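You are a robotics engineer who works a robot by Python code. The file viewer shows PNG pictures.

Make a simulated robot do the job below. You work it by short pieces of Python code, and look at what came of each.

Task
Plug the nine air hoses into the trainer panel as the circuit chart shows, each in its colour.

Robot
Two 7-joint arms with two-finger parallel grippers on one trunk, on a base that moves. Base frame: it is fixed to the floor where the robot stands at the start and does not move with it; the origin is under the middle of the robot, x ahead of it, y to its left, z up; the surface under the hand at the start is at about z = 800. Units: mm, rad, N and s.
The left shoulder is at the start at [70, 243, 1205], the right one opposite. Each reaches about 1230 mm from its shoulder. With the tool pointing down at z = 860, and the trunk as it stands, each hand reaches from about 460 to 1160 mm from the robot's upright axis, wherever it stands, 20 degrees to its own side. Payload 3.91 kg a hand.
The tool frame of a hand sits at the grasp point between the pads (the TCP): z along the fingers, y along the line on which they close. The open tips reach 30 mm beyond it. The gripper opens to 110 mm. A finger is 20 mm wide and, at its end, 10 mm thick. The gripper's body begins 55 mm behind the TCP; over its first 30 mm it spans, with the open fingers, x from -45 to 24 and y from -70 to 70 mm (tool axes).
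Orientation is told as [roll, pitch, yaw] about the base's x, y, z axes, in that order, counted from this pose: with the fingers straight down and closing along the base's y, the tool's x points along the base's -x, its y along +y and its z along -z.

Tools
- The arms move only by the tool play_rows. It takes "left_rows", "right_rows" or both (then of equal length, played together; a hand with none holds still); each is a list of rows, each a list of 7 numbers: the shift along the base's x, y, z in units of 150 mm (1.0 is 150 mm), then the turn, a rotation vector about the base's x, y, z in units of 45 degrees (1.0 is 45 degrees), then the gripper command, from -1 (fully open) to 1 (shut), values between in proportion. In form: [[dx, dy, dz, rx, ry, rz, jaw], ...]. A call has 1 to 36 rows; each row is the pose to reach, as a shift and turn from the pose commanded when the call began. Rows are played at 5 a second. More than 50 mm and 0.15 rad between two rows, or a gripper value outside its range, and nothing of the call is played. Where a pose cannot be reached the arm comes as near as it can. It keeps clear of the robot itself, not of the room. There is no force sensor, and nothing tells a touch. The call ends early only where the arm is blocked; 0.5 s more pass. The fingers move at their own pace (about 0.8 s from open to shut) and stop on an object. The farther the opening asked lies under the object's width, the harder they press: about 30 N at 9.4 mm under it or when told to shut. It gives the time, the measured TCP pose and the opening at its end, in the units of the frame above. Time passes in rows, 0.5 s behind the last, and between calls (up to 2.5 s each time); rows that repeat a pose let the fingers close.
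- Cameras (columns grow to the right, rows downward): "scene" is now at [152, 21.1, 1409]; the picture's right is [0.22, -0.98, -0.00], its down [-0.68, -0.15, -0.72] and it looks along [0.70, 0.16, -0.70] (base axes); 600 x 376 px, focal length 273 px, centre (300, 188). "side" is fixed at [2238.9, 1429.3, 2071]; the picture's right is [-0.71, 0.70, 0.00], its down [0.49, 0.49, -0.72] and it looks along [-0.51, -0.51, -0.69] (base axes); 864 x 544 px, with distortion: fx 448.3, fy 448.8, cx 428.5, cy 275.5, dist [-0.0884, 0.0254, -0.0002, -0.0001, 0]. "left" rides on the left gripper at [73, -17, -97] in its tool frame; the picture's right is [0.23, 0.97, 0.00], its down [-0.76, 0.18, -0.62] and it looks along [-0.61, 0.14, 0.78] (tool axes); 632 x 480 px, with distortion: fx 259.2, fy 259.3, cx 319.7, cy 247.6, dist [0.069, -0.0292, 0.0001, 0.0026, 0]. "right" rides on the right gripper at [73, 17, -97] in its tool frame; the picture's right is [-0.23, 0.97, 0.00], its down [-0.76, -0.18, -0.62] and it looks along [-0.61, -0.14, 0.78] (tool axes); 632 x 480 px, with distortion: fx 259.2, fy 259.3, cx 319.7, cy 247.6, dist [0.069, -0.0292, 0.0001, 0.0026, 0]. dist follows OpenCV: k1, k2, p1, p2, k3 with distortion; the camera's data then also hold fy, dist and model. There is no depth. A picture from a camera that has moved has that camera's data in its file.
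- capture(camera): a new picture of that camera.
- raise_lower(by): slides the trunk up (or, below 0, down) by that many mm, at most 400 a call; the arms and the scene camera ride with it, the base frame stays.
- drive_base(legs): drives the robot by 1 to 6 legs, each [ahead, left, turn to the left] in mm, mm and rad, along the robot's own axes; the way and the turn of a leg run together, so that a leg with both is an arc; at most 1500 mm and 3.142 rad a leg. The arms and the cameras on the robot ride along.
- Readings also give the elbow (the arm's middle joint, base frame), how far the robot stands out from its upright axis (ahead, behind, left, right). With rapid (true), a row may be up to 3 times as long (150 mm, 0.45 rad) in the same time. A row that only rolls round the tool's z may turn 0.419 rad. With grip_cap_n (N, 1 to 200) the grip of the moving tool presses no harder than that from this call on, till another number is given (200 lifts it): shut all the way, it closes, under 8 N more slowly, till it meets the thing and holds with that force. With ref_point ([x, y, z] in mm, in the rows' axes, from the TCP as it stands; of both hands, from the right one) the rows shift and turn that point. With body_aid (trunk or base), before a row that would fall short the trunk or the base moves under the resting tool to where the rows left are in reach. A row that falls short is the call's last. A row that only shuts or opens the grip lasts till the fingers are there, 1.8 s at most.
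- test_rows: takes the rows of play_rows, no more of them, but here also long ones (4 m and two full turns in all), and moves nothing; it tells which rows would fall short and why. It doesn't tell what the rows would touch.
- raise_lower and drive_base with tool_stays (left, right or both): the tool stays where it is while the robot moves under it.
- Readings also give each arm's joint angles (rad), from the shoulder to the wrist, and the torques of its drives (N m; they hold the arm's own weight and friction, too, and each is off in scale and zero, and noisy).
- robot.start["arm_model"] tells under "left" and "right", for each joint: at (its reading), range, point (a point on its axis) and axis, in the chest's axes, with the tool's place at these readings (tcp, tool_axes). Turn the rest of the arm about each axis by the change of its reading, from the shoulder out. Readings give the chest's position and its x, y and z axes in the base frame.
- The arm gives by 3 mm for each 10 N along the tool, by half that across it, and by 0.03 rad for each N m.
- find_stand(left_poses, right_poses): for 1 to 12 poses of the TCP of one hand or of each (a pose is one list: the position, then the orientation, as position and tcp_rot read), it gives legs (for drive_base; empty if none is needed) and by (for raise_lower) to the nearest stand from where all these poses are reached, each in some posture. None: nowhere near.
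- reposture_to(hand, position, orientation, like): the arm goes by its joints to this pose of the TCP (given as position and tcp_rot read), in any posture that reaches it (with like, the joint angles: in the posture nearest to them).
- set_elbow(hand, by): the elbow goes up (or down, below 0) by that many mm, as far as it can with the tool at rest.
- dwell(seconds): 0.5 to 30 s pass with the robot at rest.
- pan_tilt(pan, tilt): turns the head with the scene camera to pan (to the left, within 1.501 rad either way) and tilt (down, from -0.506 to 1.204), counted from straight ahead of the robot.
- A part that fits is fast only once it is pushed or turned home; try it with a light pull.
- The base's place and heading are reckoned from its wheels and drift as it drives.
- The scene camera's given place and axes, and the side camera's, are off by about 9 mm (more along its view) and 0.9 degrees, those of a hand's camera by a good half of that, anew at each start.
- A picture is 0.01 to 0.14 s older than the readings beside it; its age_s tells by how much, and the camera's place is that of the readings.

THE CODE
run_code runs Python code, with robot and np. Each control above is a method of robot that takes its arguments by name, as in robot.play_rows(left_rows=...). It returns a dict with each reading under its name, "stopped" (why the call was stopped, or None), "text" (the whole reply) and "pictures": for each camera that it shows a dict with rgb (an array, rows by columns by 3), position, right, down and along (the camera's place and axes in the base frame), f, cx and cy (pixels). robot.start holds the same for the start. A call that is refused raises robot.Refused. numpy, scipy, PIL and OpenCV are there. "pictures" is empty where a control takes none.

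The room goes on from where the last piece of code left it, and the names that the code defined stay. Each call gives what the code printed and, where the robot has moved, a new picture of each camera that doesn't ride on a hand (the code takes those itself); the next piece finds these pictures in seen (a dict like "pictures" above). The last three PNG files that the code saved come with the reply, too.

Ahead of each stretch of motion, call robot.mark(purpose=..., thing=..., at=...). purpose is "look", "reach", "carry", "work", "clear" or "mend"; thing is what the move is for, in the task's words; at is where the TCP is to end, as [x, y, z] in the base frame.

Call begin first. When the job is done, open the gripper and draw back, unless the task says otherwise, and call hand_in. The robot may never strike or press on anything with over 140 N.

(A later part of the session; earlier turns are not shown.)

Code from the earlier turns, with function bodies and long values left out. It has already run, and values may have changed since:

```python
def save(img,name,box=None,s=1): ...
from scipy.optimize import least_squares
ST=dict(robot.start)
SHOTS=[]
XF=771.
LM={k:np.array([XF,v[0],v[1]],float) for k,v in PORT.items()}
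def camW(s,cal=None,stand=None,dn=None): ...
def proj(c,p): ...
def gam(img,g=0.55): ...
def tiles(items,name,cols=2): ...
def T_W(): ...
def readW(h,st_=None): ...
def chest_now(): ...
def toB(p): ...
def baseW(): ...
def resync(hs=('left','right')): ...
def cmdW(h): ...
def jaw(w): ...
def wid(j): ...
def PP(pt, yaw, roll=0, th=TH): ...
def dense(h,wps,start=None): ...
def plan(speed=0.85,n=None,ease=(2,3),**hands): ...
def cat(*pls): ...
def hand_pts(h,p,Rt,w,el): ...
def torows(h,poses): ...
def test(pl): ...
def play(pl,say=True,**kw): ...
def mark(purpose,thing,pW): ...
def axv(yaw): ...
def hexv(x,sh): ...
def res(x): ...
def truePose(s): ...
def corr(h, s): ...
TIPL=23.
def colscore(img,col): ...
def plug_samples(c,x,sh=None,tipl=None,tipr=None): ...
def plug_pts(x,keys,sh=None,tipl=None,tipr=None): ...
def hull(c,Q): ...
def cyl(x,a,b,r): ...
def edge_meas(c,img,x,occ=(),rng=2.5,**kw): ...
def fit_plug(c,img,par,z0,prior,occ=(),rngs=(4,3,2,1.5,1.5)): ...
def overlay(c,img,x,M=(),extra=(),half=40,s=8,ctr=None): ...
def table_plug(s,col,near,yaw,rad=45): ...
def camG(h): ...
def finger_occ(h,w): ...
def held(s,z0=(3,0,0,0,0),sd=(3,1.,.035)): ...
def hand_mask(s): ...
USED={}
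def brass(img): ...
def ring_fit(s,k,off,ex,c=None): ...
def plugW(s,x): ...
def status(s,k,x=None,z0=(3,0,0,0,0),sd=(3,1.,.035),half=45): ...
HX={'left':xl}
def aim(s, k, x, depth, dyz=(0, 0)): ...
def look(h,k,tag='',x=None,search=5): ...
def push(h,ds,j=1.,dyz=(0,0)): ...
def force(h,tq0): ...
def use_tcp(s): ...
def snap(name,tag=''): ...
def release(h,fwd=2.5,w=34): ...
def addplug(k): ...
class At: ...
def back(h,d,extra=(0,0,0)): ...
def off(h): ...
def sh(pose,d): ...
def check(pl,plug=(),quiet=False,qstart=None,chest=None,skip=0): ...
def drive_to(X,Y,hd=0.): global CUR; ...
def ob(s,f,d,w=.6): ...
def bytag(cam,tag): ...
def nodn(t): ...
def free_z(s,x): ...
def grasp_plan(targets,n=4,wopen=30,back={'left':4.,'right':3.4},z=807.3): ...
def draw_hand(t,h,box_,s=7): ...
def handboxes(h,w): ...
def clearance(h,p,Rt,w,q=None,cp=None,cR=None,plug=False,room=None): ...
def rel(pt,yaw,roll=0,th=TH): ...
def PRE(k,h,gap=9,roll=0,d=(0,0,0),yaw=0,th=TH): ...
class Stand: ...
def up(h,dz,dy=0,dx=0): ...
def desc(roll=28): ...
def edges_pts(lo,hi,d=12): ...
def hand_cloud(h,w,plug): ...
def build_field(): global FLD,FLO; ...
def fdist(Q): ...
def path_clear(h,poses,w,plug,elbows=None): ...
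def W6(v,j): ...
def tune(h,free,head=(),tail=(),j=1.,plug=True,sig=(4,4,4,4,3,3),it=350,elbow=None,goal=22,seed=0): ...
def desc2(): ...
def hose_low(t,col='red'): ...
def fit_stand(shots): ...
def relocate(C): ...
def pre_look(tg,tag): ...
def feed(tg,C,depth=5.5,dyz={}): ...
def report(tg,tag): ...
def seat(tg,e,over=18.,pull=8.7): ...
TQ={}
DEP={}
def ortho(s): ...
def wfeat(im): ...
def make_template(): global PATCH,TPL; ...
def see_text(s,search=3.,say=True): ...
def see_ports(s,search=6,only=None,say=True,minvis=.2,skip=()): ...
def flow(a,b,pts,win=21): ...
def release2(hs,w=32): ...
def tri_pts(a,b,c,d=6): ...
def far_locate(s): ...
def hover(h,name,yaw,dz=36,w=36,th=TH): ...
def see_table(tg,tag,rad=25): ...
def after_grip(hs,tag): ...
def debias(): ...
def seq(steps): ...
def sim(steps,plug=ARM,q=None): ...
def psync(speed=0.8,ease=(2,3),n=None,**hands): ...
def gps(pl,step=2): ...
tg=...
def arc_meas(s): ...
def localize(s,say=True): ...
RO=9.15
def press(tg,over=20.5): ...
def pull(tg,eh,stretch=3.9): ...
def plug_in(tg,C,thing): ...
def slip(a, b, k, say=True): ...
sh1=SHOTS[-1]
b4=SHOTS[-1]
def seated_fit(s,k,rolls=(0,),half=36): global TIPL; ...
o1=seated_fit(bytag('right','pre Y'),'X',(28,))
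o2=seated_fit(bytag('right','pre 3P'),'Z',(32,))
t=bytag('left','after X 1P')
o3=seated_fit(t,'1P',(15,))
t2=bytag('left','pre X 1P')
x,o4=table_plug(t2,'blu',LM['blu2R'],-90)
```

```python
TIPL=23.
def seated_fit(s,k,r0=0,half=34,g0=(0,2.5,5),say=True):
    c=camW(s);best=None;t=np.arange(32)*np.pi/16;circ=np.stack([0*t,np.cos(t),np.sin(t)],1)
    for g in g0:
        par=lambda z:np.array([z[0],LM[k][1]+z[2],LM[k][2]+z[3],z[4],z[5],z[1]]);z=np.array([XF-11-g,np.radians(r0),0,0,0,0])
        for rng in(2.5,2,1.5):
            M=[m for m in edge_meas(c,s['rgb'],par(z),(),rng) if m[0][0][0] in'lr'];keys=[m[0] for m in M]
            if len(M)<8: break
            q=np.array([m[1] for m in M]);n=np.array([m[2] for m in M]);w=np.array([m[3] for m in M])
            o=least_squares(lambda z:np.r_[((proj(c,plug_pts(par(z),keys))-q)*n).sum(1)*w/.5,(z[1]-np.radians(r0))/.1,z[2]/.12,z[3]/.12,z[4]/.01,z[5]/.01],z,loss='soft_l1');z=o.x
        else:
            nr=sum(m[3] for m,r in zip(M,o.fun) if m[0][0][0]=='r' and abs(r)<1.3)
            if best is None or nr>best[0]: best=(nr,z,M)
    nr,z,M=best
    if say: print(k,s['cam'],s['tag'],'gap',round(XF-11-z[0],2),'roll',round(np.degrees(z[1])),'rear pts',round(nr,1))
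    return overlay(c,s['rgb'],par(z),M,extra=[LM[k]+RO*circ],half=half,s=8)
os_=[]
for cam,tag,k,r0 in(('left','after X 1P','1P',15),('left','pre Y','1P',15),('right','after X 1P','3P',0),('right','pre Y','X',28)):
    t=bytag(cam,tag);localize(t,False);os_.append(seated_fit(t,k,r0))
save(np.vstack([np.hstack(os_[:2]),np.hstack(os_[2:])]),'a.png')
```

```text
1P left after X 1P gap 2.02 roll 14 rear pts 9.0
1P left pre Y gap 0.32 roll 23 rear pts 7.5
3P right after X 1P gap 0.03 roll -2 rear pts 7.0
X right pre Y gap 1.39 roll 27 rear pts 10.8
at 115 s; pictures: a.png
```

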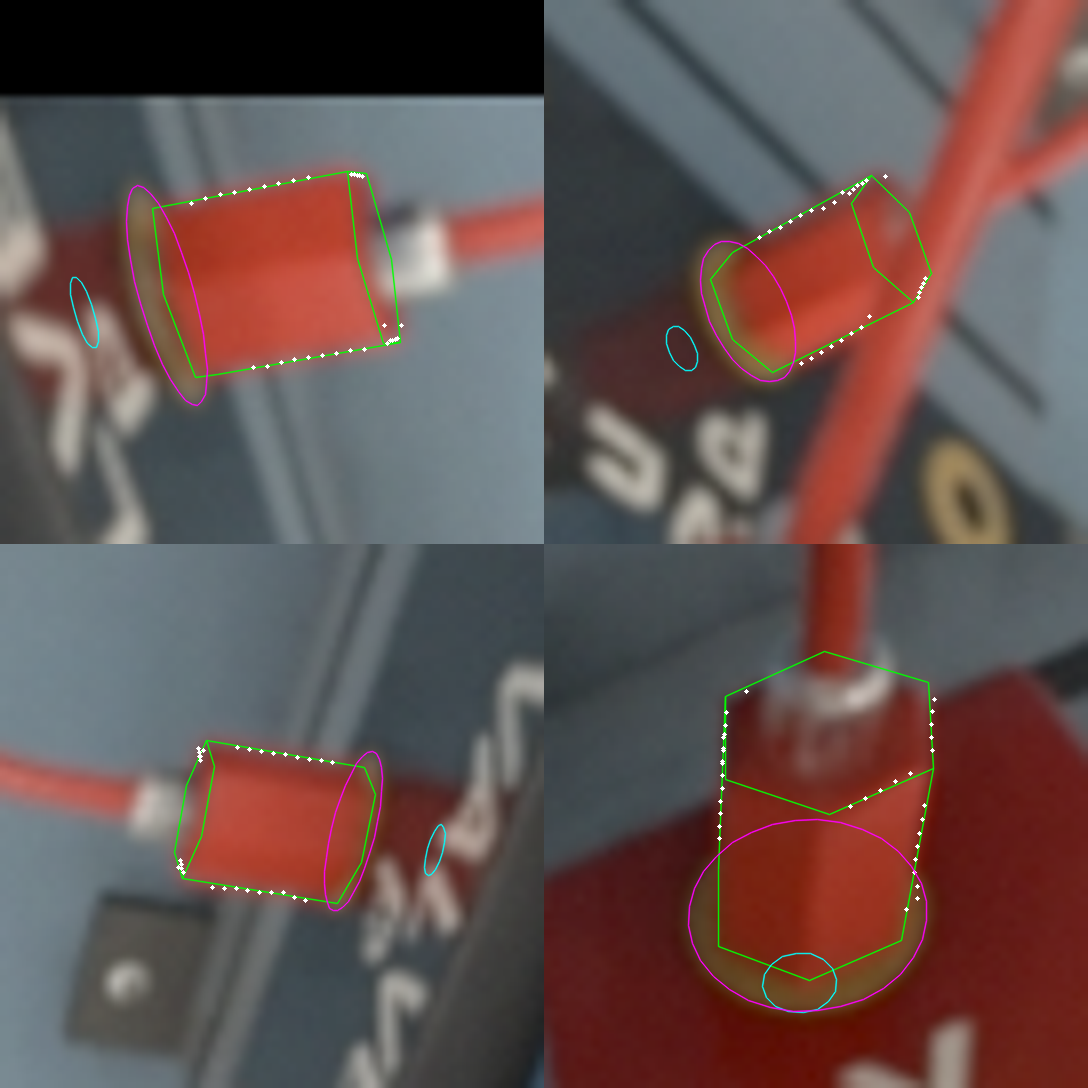

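```python
mark('work','red hose into SUPPLY Y, pressed home again',cmdW('right')[0]+[5,0,0])
play(push('right',[5,10,14,17.5,20,21.6]),say=False);DEP['right']=29.
e=report(tg,'hard');sh2=SHOTS[-1];slip(sh1,sh2,'Y')
tiles([(gam(t['rgb'],.5),(285,170,440,300),4.5) for t in(sh1,sh2)],'a.png')
```

```text
right no ports
right letters 4 arcs {'X': 10} dn [0.3 0.6 0.2] rms 0.26 tip sd [0.52, 0.18, 0.28]
right Y tip-port [16.33, 0.3, -0.59] axis yaw,pitch [0.6, -1.6]
   commanded depth 29.0 F [31.   0.9 -6.2] w 14.5
slip Y [4.01, 0.29, -0.67] n 1584 rms 1.9 of 15.2
at 116 s; pictures: scene, side, b.png, a.png
```

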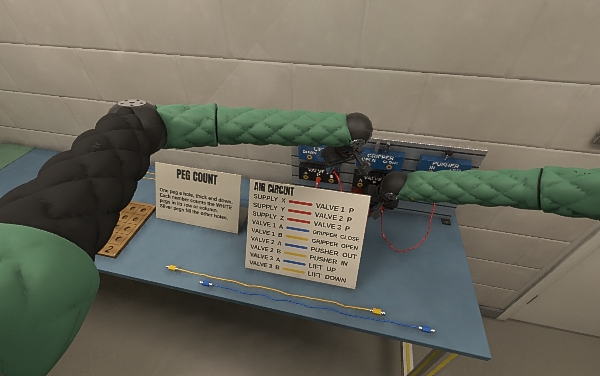

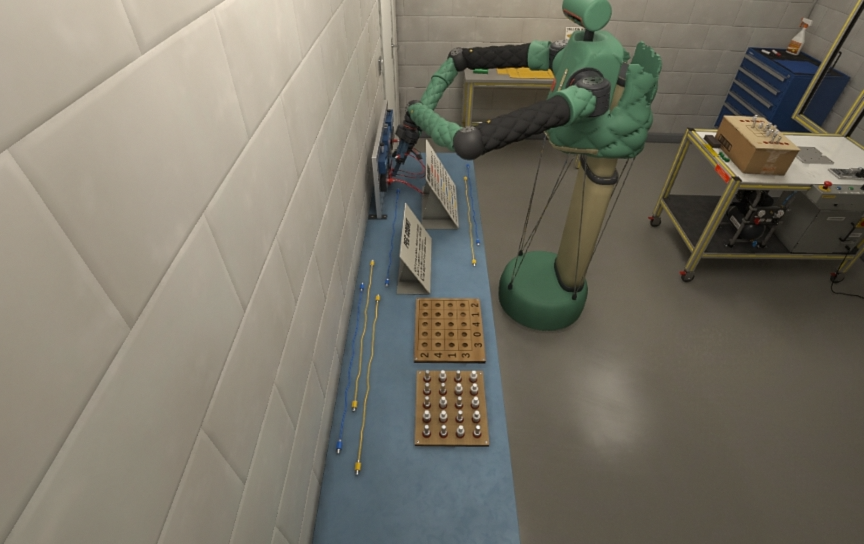

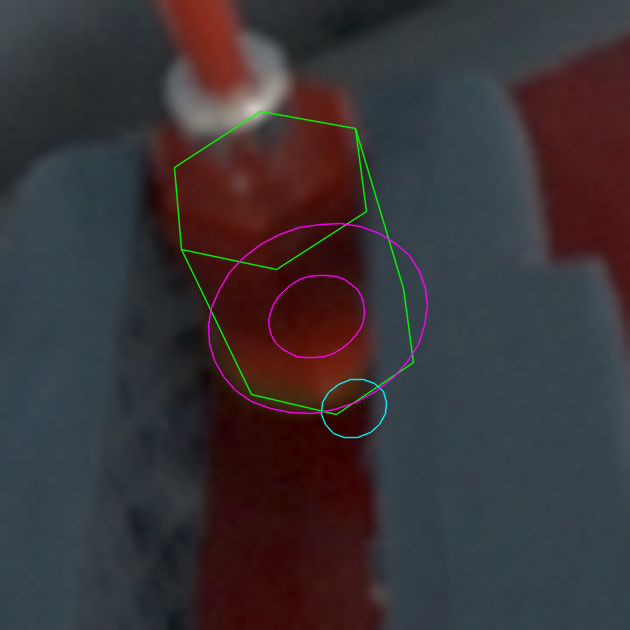

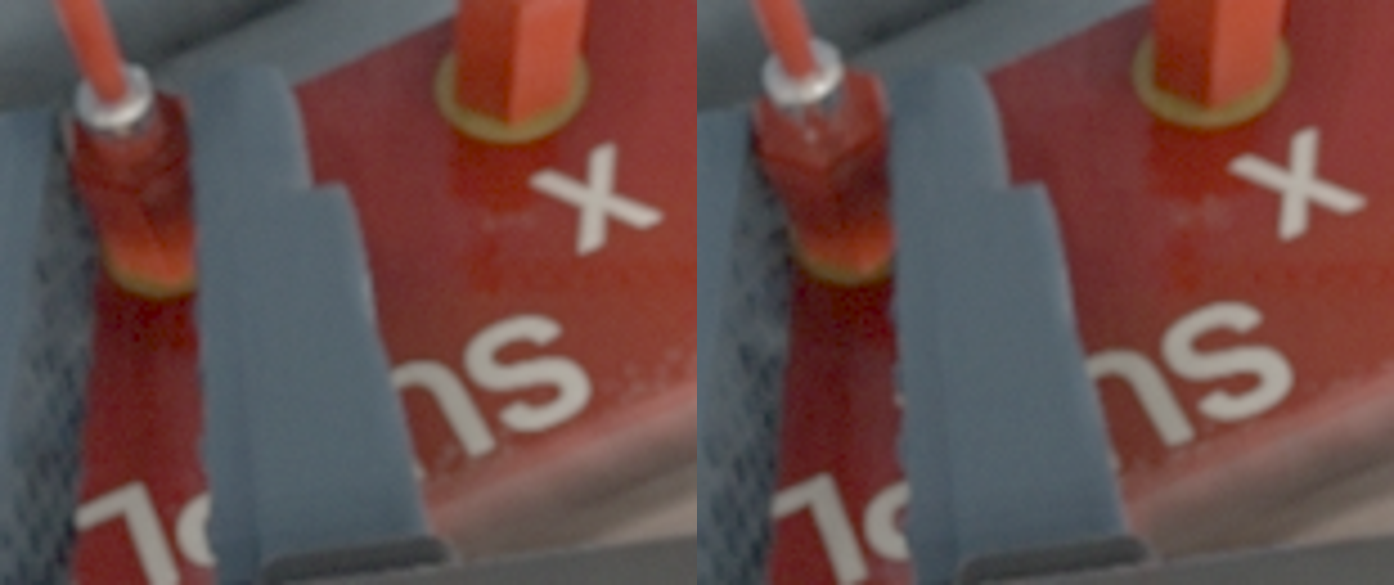

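```python
mark('mend','red hose at SUPPLY Y, drawn clear and pressed home again',cmdW('right')[0]+[-12,0,0])
play(push('right',[-7,-14,-21,-27,-32,-33]),say=False)
s=snap('right','out Y');x,o=held(s,z0=(2,.4,0,0,0),sd=(2,.35,.02));print(HX['right']);x[1]=-.1;x[3]=0;HX['right']=x
C=pre_look(tg,'pre Y2');save(o,'c.png')
```

```text
right held: centre [1.54, -0.24, 0.5] yaw,pitch [0.3 1.8] tip [24.53, -0.11, 1.21] n 32 rms 0.53
[ 5.9 -0.1  0.1  0.  -0.   0. ]
right no ports
right letters 4 arcs {'Y': 12, 'X': 3} dn [-0.4  0.6  0.1] rms 0.2 tip sd [0.5, 0.11, 0.22]
right Y tip-port [-9.1, -0.44, 0.75] axis yaw,pitch [-0.4, 1.8]
at 118 s; pictures: scene, side, b.png, a.png, c.png
```

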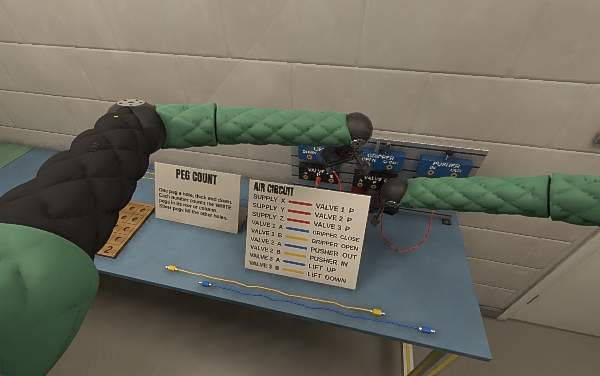

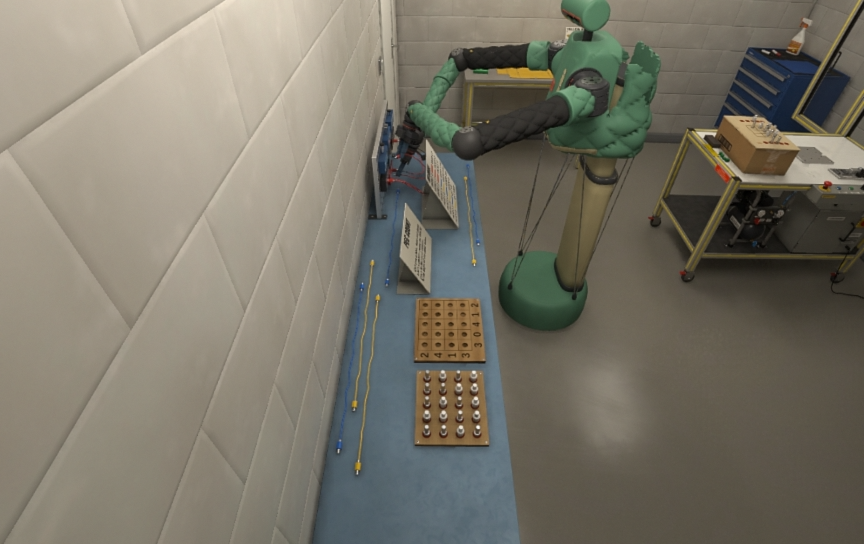

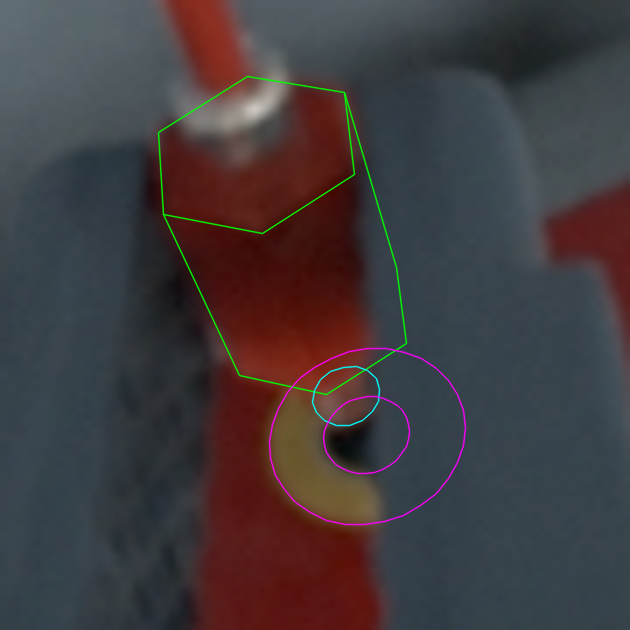

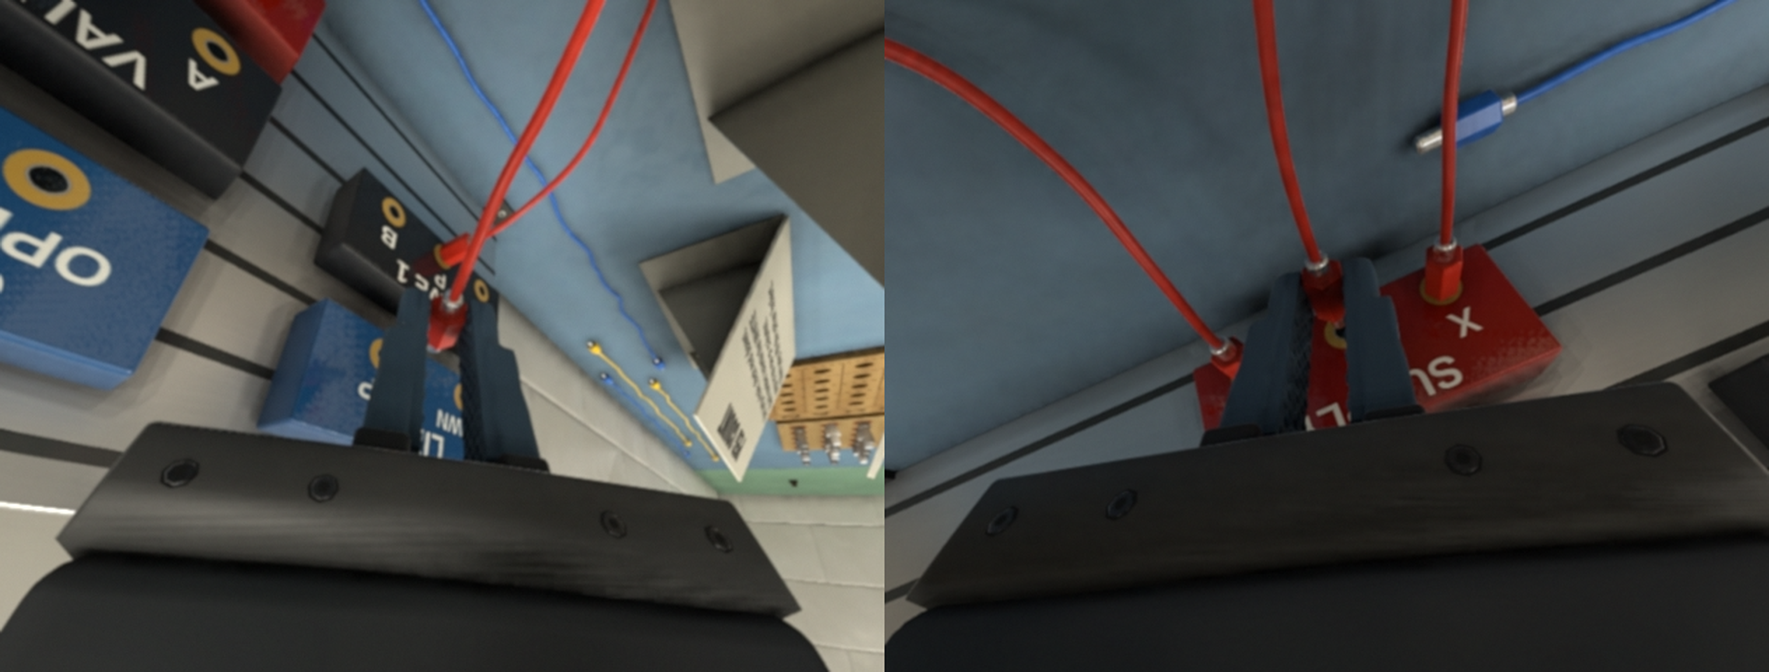

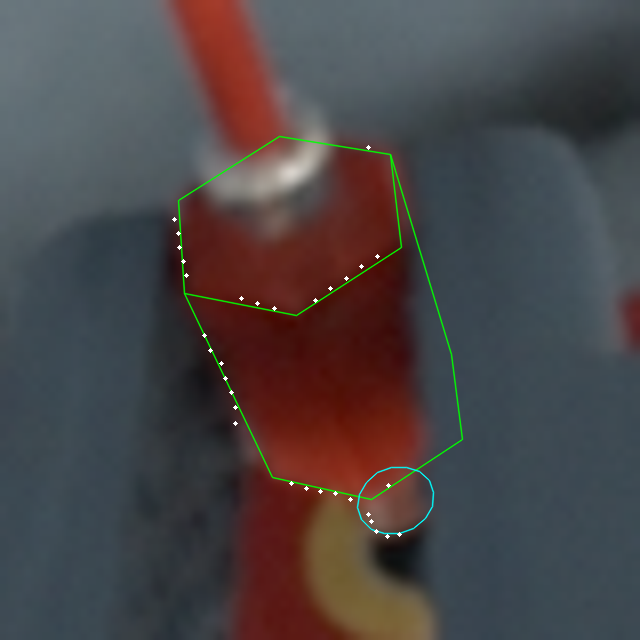

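```python
import inspect
print(C['right']['tag'],cmdW('right'))
mark('work','red air hose into SUPPLY Y',aim(C['right'],'Y',HX['right'],12)[0])
e=feed(tg,C)
if e['right'][0]>2.3:
    eh=press(tg,20.5)
    hs=bytag('right','home Y')
```

```text
pre Y2 (array([726.5, 569.6, 879.5]), array([[-0.9, -0. ,  0.4],
       [ 0.1,  1. ,  0.2],
       [-0.4,  0.3, -0.9]]))
right no ports
right letters 5 arcs {'Y': 12, 'X': 6} dn [1.1 0.6 0.2] rms 0.3 tip sd [0.43, 0.11, 0.21]
right Y tip-port [3.27, -0.15, 0.69] axis yaw,pitch [0.2, 0.1]
   commanded depth 5.5 F [ 6.  -0.7 -3.2] w 14.4
right no ports
right letters 4 arcs {'X': 4} dn [ 1.   0.3 -0.1] rms 0.24 tip sd [0.55, 0.19, 0.3]
right Y tip-port [11.96, -0.06, 0.62] axis yaw,pitch [0.1, -0.4]
   commanded depth 20.5 F [22.5  3.  -1.9] w 14.4
at 120 s; pictures: scene, side, b.png
```

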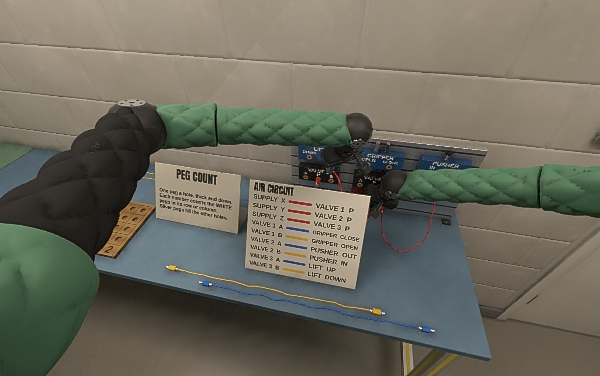

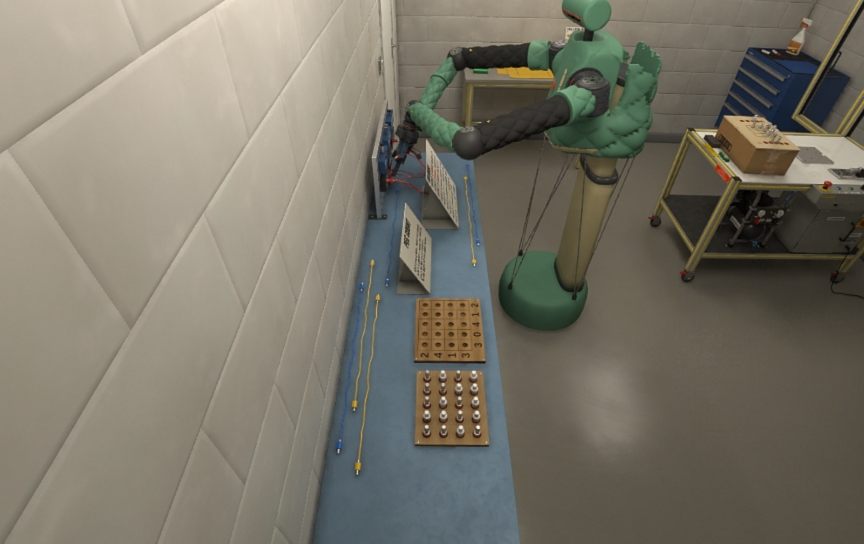

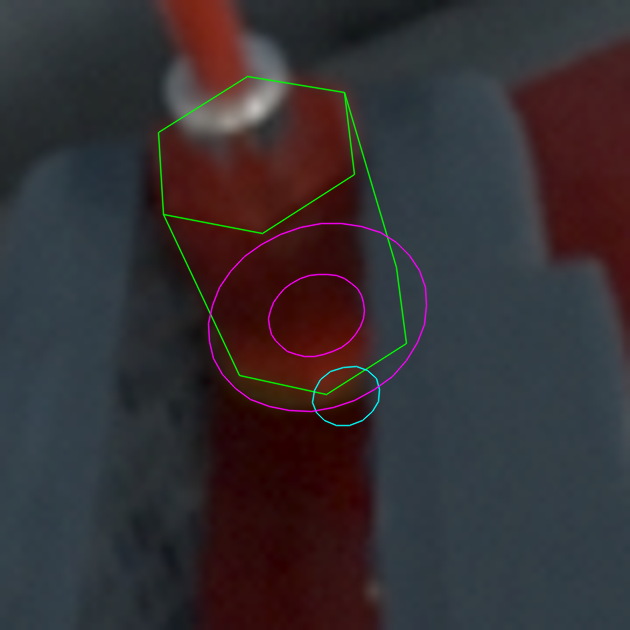

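```python
e2=pull(tg,eh,2.2)
s2=bytag('right','pulled Y');slip(hs,s2,'Y')
```

```text
right no ports
right letters 4 arcs {'Z': 2, 'X': 6} dn [-0.4  0.4 -0.6] rms 0.21 tip sd [0.41, 0.14, 0.21]
right Y tip-port [11.41, 0.07, 0.5] axis yaw,pitch [0.1, 0.4]
   commanded depth 9.76 F [-8.8 -2.5  2.5] w 14.4
  ==> right Y home 11.96 after pull 11.41 stretch 1.65
slip Y [-0.72, -0.02, 0.03] n 1439 rms 1.4 of 13.8
at 122 s; pictures: scene, side, b.png
```

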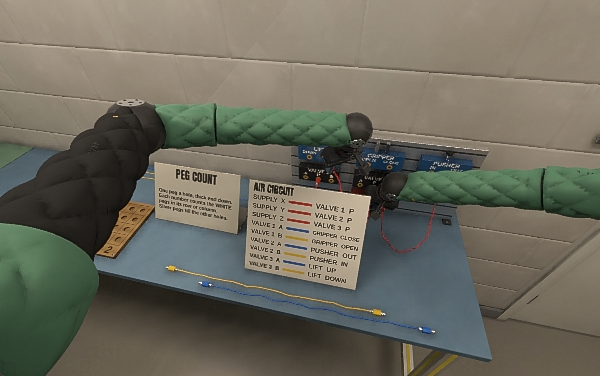

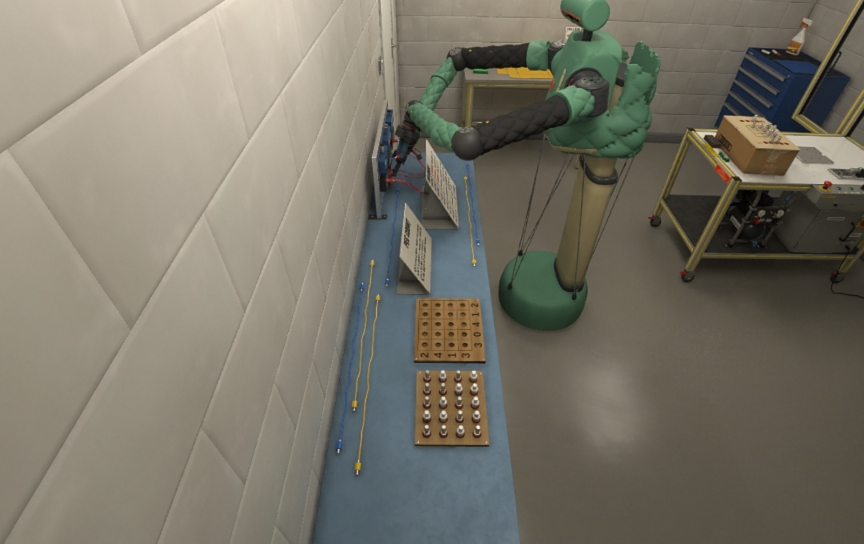

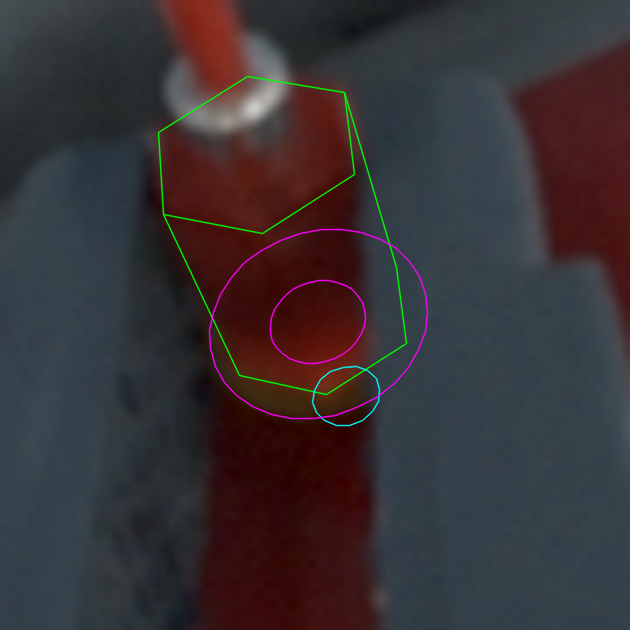

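```python
s3,o=look('right','Y','pulled2 Y');slip(hs,s3,'Y');slip(s2,s3,'Y');print(force('right',TQ['right']))
print(ST.keys());print(ST['time'] if 'time' in ST else '')
```

```text
right no ports
right letters 4 arcs {'Z': 1, 'X': 4} dn [-0.4  0.4 -0.6] rms 0.19 tip sd [0.46, 0.15, 0.23]
right Y tip-port [11.46, 0.06, 0.49] axis yaw,pitch [0.1, 0.4]
slip Y [-0.72, -0.02, 0.03] n 1439 rms 1.4 of 13.8
slip Y [-0.0, -0.0, 0.0] n 1511 rms 0.4 of 14.3
[-8.8 -2.5  2.5]
dict_keys(['stopped', 'text', 't', 'left_position', 'left_tcp_rot', 'left_gripper_width', 'left_joint angles', 'left_joint torques', 'left_elbow', 'right_position', 'right_tcp_rot', 'right_gripper_width', 'right_joint angles', 'right_joint torques', 'right_elbow', 'trunk travel left (down, up)', 'robot x, y, heading', 'stands out', 'chest position', 'chest axes', 'head pan, tilt', 'pictures', 'arm_model', 'taken', "right joints allow a turn about the tool's z of", "left joints allow a turn about the tool's z of"])
at 122 s; pictures: none, as the robot has not moved
```

```python
play(push('right',[-0.8]),say=False);DEP['right']-=0.8
s4,o=look('right','Y','pulled3 Y');slip(hs,s4,'Y');slip(s3,s4,'Y');print(DEP,force('right',TQ['right']),readW('right')[0]-cmdW('right')[0])
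for s in(hs,s3,s4): print(readW('right',s['st'])[0].round(2).tolist())
```

```text
right no ports
right letters 4 arcs {'Z': 1, 'X': 8} dn [-0.5  0.4 -0.5] rms 0.22 tip sd [0.44, 0.15, 0.23]
right Y tip-port [11.22, 0.07, 0.54] axis yaw,pitch [0.1, 0.4]
slip Y [-0.89, -0.02, 0.02] n 1439 rms 1.5 of 13.8
slip Y [-0.18, 0.0, -0.01] n 1509 rms 0.6 of 14.1
{'left': 9.0, 'right': np.float64(8.959999999999999)} [-7.7 -2.3  2.8] [ 2.  -1.6 -0.4]
[746.89, 568.29, 879.6]
[747.46, 568.15, 879.5]
[747.31, 568.15, 879.5]
at 122 s; pictures: scene, side
```

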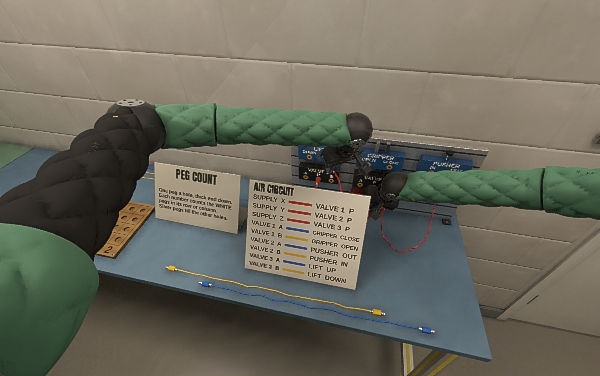

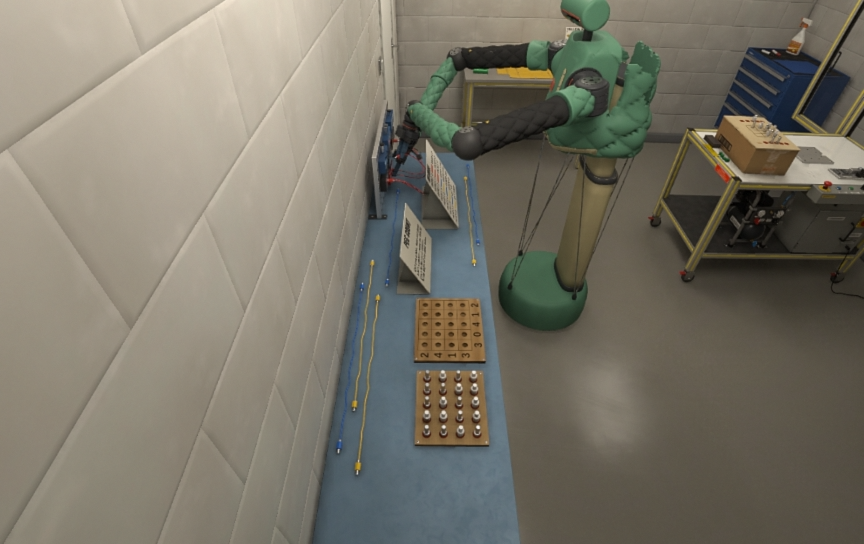

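```python
play(push('right',[-0.8]),say=False);DEP['right']-=0.8
s5,o=look('right','Y','pulled4 Y');slip(hs,s5,'Y');slip(s4,s5,'Y');print(DEP,force('right',TQ['right']),readW('right')[0]-cmdW('right')[0],ST['t'])
```

```text
right no ports
right letters 4 arcs {'X': 6} dn [-1.   0.9 -0.9] rms 0.34 tip sd [0.53, 0.19, 0.28]
right Y tip-port [10.51, 0.01, 0.55] axis yaw,pitch [-0.0, 0.4]
slip Y [-1.52, -0.02, 0.02] n 1439 rms 1.6 of 13.8
slip Y [-0.6, 0.01, -0.02] n 1644 rms 1.0 of 15.0
{'left': 9.0, 'right': np.float64(8.159999999999998)} [-8.8 -2.7  1.5] [ 2.6 -2.1  0.1] 122.5
at 123 s; pictures: scene, side
```

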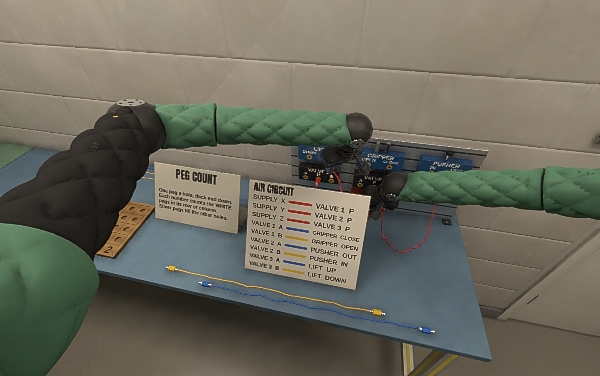

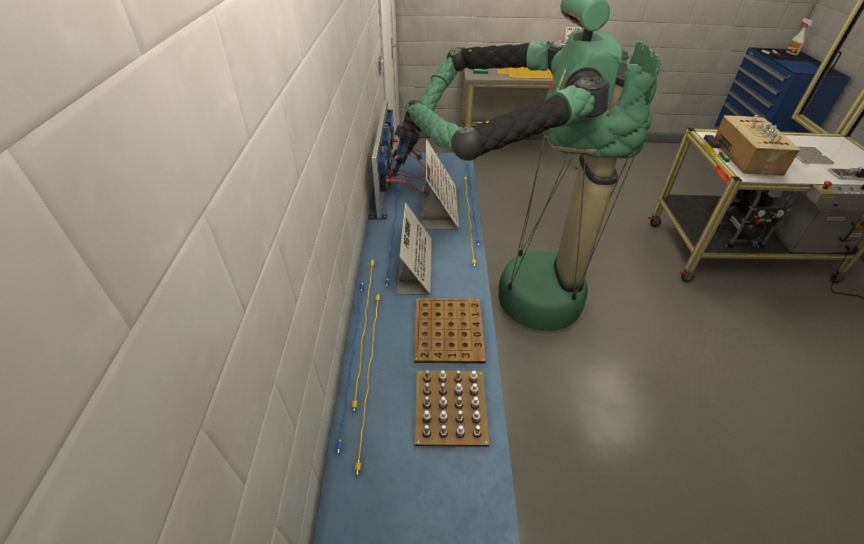

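```python
sl=snap('left','wait');see_ports(sl,7);localize(sl)
os_=[]
for s,k,r in[(s5,'X',15),(s5,'Z',0),(sl,'1P',15),(sl,'X',15)]:
    try: os_.append(seated_fit(s,k,r))
    except Exception as ex: print(k,'fail',ex)
save(np.hstack(os_),'b.png',None,.8);save(np.hstack([sl['rgb'],s5['rgb']]),'a.png',None,1.5)
```

```text
left ports: OPEN(-2.5,1.8;n76) 2A(-1.0,0.4;n80) 1B(-0.5,0.4;n80)
left letters 14 arcs {'UP': 5, 'DOWN': 11, '1P': 19} dn [-0.6  0.2 -1.5] rms 0.42 tip sd [0.13, 0.08, 0.1]
X right pulled4 Y gap 0.82 roll 26 rear pts 7.2
Z right pulled4 Y gap 0.29 roll -22 rear pts 8.2
1P left wait gap 1.39 roll 24 rear pts 3.7
X fail cannot unpack non-iterable NoneType object
at 123 s; pictures: b.png, a.png
```

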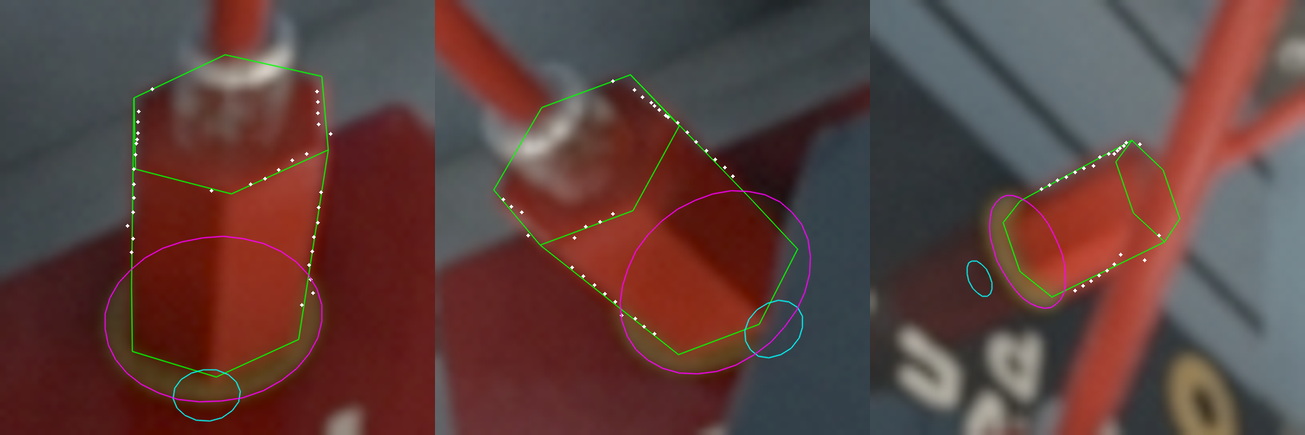

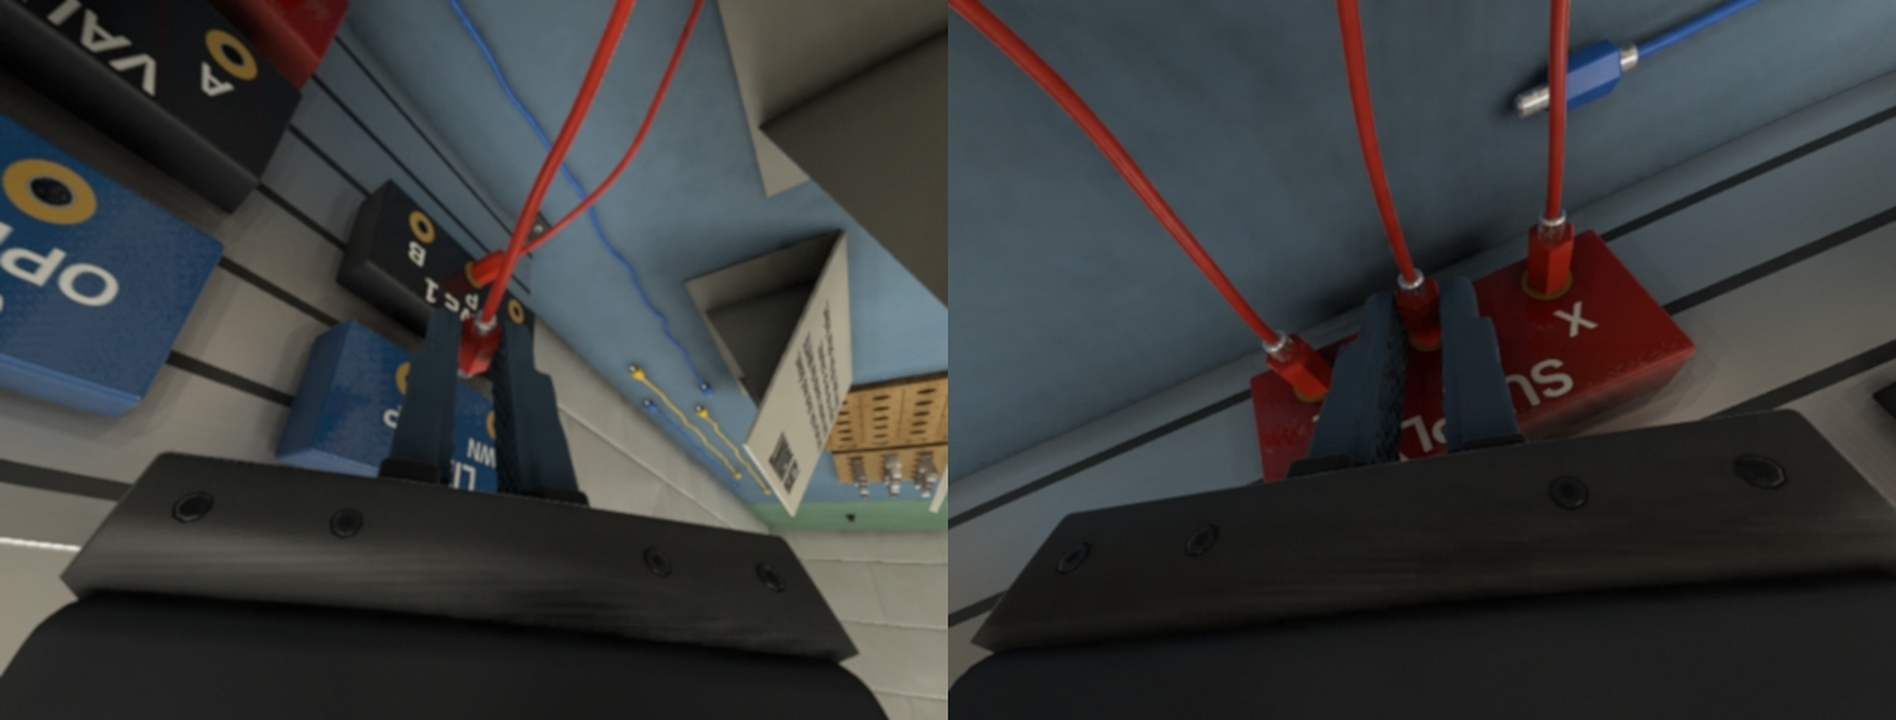

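```python
tiles([(gam(s5['rgb']) if callable(gam) else s5['rgb'],(365,15,475,90),8),(sl['rgb'],(10,95,80,160),9)],'a.png')
```

```text
at 123 s; pictures: a.png
```

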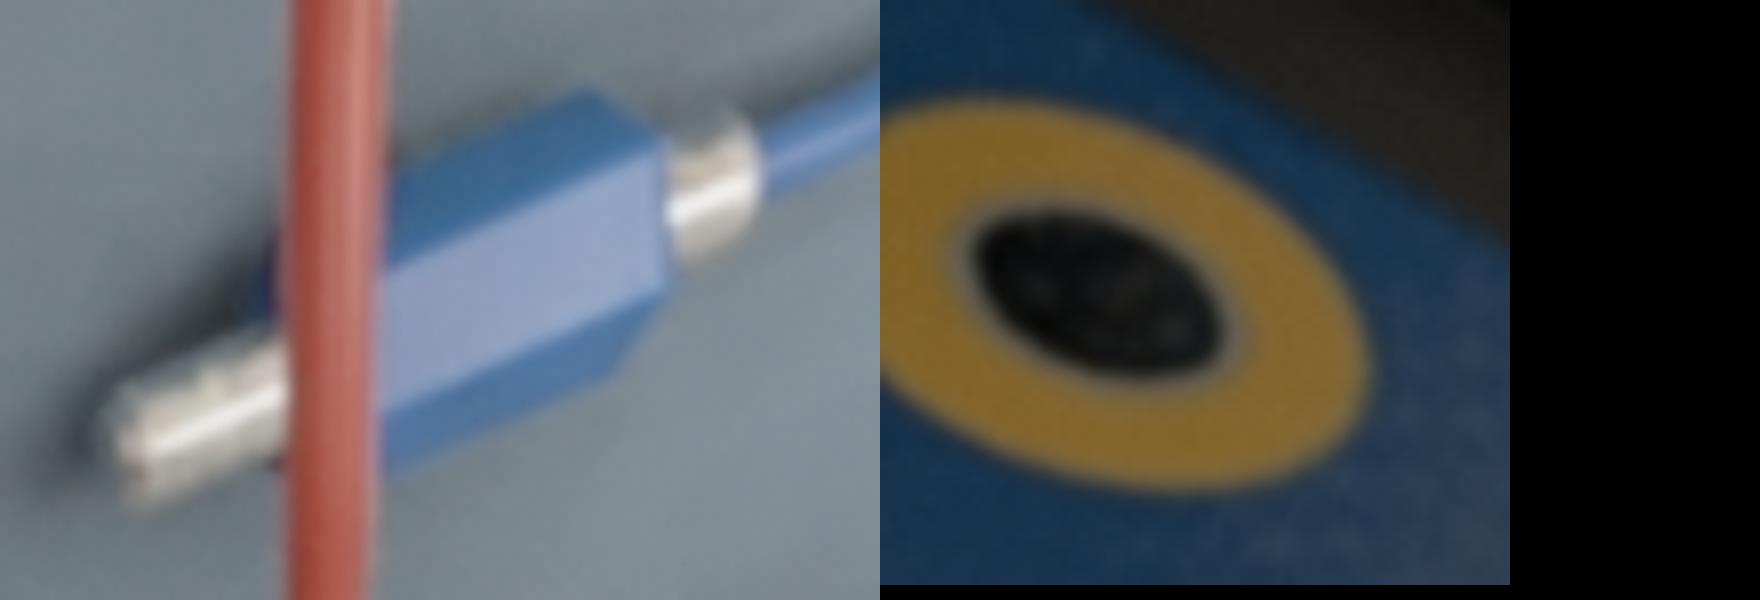

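```python
p0,R0=cmdW('right');d0=DEP['right']
at=lambda d,dy=0,b=0,j=1.:(p0+[d-d0,dy,0]-R0[:,2]*b,R0,j)
plA={'right':[at(12.5),at(17),at(19),at(19),at(13.5),at(13.5,j=jaw(32))]}
with At(plA):
    plB=plan(right=[at(11.5,0,16,jaw(32)),at(11,8,31,jaw(32)),at(11,40,31,jaw(32)),at(11,48,14,jaw(30)),at(11.2,48,0,jaw(28))],n=7,ease=(1,1))
USED['Y']='red';addplug('Y');build_field()
check(cat(plA,plB));gps(cat(plA,plB),1)
```

```text
right 13 rows, step 17 0.0 ikerr 0.0 jmargin 0.56 (3, 4) q [1.39, 0.45, -1.99, 1.46, -2.1, 0.68, -1.73] elbow [ 441.  204. 1296.] | panel*:f1=0@1 plugs*:f2=0@0 panel:bulge=2@2 chart:fore=30@10 plugs:body=52@2
arm-arm 22 @ 10 plug sep max 246 end 218
0 [[760, 576, 856]]
1 [[764, 576, 856]]
2 [[766, 576, 856]]
3 [[766, 576, 856]]
4 [[761, 576, 856]]
5 [[761, 576, 856]]
6 [[757, 573, 862]]
7 [[749, 573, 877]]
8 [[746, 586, 883]]
9 [[746, 602, 883]]
10 [[749, 616, 877]]
11 [[755, 623, 863]]
12 [[758, 624, 856]]
at 123 s; pictures: none, as the robot has not moved
```

```python
mark('work','red air hose into SUPPLY Y',at(12)[0]);play(plA,say=False)
mark('mend','red air hose plug in SUPPLY X, slightly proud',plB['right'][-1][0]);play(plB)
s,o=look('right','X','over X')
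os_=[o[:544,:544]]
for k,r in[('X',15),('Y',15)]:
    try: os_.append(seated_fit(s,k,r))
    except Exception as ex: print(k,'fail',ex)
save(np.hstack(os_),'b.png',None,.8);save(s['rgb'],'a.png',None,1.5)
```

```text
right grip pt [764.7 627.5 863.7] read-cmd [-2.3 -1.1 -0.6] [ 262. -400.  -58.] w 27.7 q [1.398, 0.461, -1.991, 1.494, -2.115, 0.689, -1.705] elbow [ 432.  195. 1306.]
right ports: 
right letters 0 arcs {} dn [0. 0. 0.] rms 0.0 tip sd [1.3, 1.39, 1.38]
right X tip-port [16.12, 1.62, 18.44] axis yaw,pitch [-6.7, 22.4]
X right over X gap 4.68 roll 20 rear pts 6.9
Y right over X gap 8.93 roll 16 rear pts 3.0
at 127 s; pictures: scene, side, b.png, a.png
```

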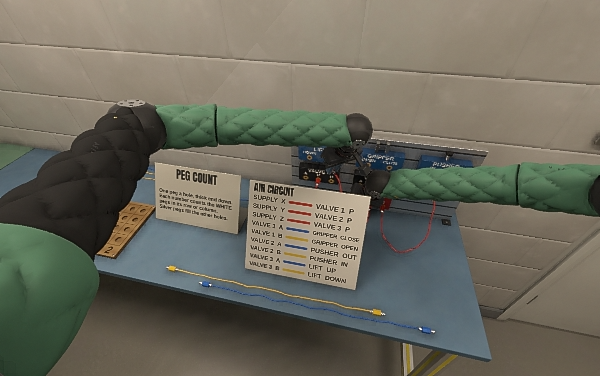

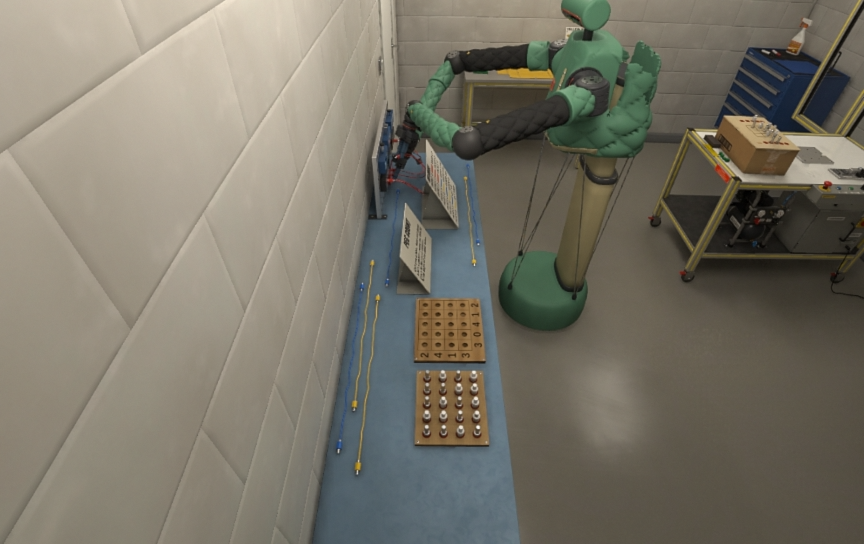

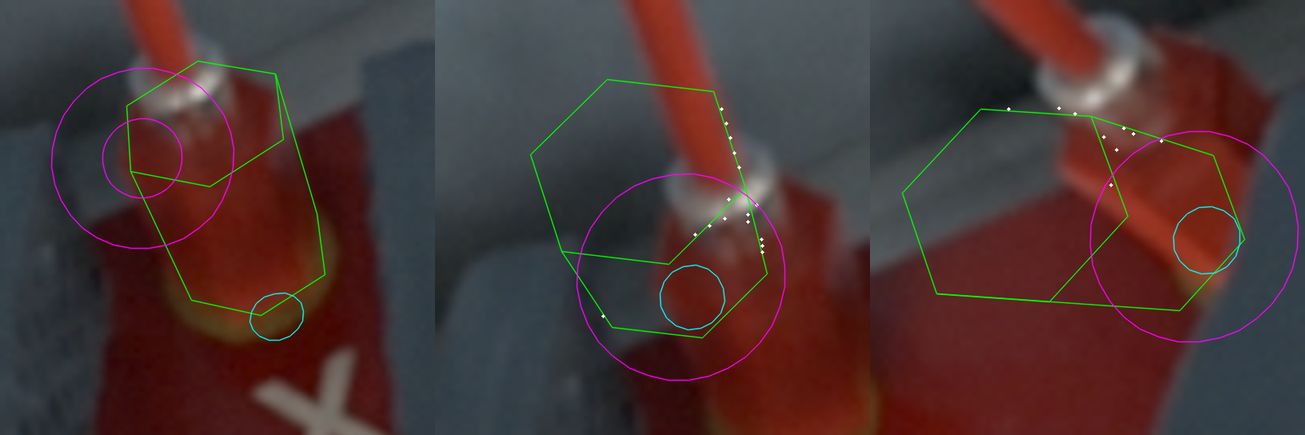

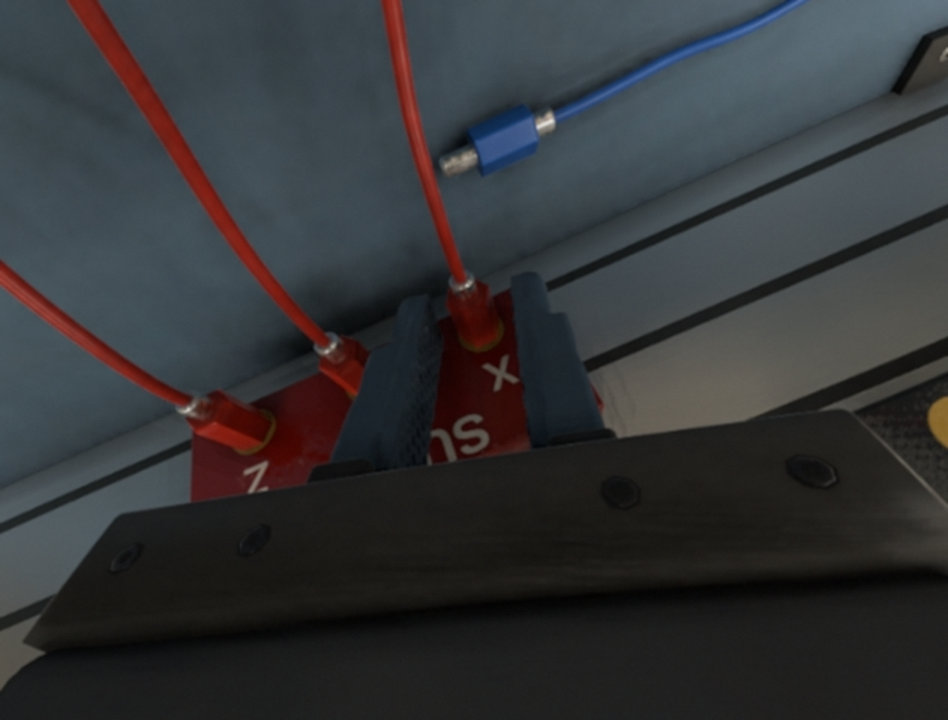

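```python
print(ST['text']); print(s5['st']['right_tcp_rot'],s['st']['right_tcp_rot']); print(R0, cmdW('right')[1],readW('right')[1])
```

```text
t: 0.0
left_position: [662.9, 415.5, 1226.3]
left_tcp_rot: [0.0, 0.001, 0.0]
left_gripper_width: 109.8
left_joint angles: [1.491, 1.145, -1.03, 1.955, 1.717, -2.011, 0.833]
left_joint torques: [28.71, 3.03, 11.28, 0.02, 0.32, -0.37, 0.05]
left_elbow: [322.3, 720.7, 1204.6]
right_position: [722.9, -267.9, 1269.7]
right_tcp_rot: [-0.001, 0.003, 0.0]
right_gripper_width: 109.9
right_joint angles: [1.641, 0.864, -1.147, 1.834, -1.396, 2.012, -2.122]
right_joint torques: [40.87, 0.65, 14.27, -0.76, 0.1, 0.03, -0.35]
right_elbow: [444.8, -632.3, 1249.9]
trunk travel left (down, up): [-650.0, 290.0]
robot x, y, heading: [0.6, -2.7, -0.003]
stands out: [787.0, 270.0, 817.0, 725.0]
chest position: [11.0, 1.8, 1203.2]
chest axes: [[1.0, 0.0, -0.0089], [0.0, 1.0, -0.001], [0.0089, 0.001, 1.0]]
head pan, tilt: [0.216, 0.763]
[0.288, -0.398, -0.897] [0.288, -0.387, -0.9]
[[-0.9 -0.   0.4]
 [ 0.1  1.   0.2]
 [-0.4  0.3 -0.9]] [[-0.9 -0.   0.4]
 [ 0.1  1.   0.2]
 [-0.4  0.3 -0.9]] [[-0.7 -0.1  0.7]
 [ 0.3  0.9  0.4]
 [-0.7  0.5 -0.6]]
at 127 s; pictures: none, as the robot has not moved
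```

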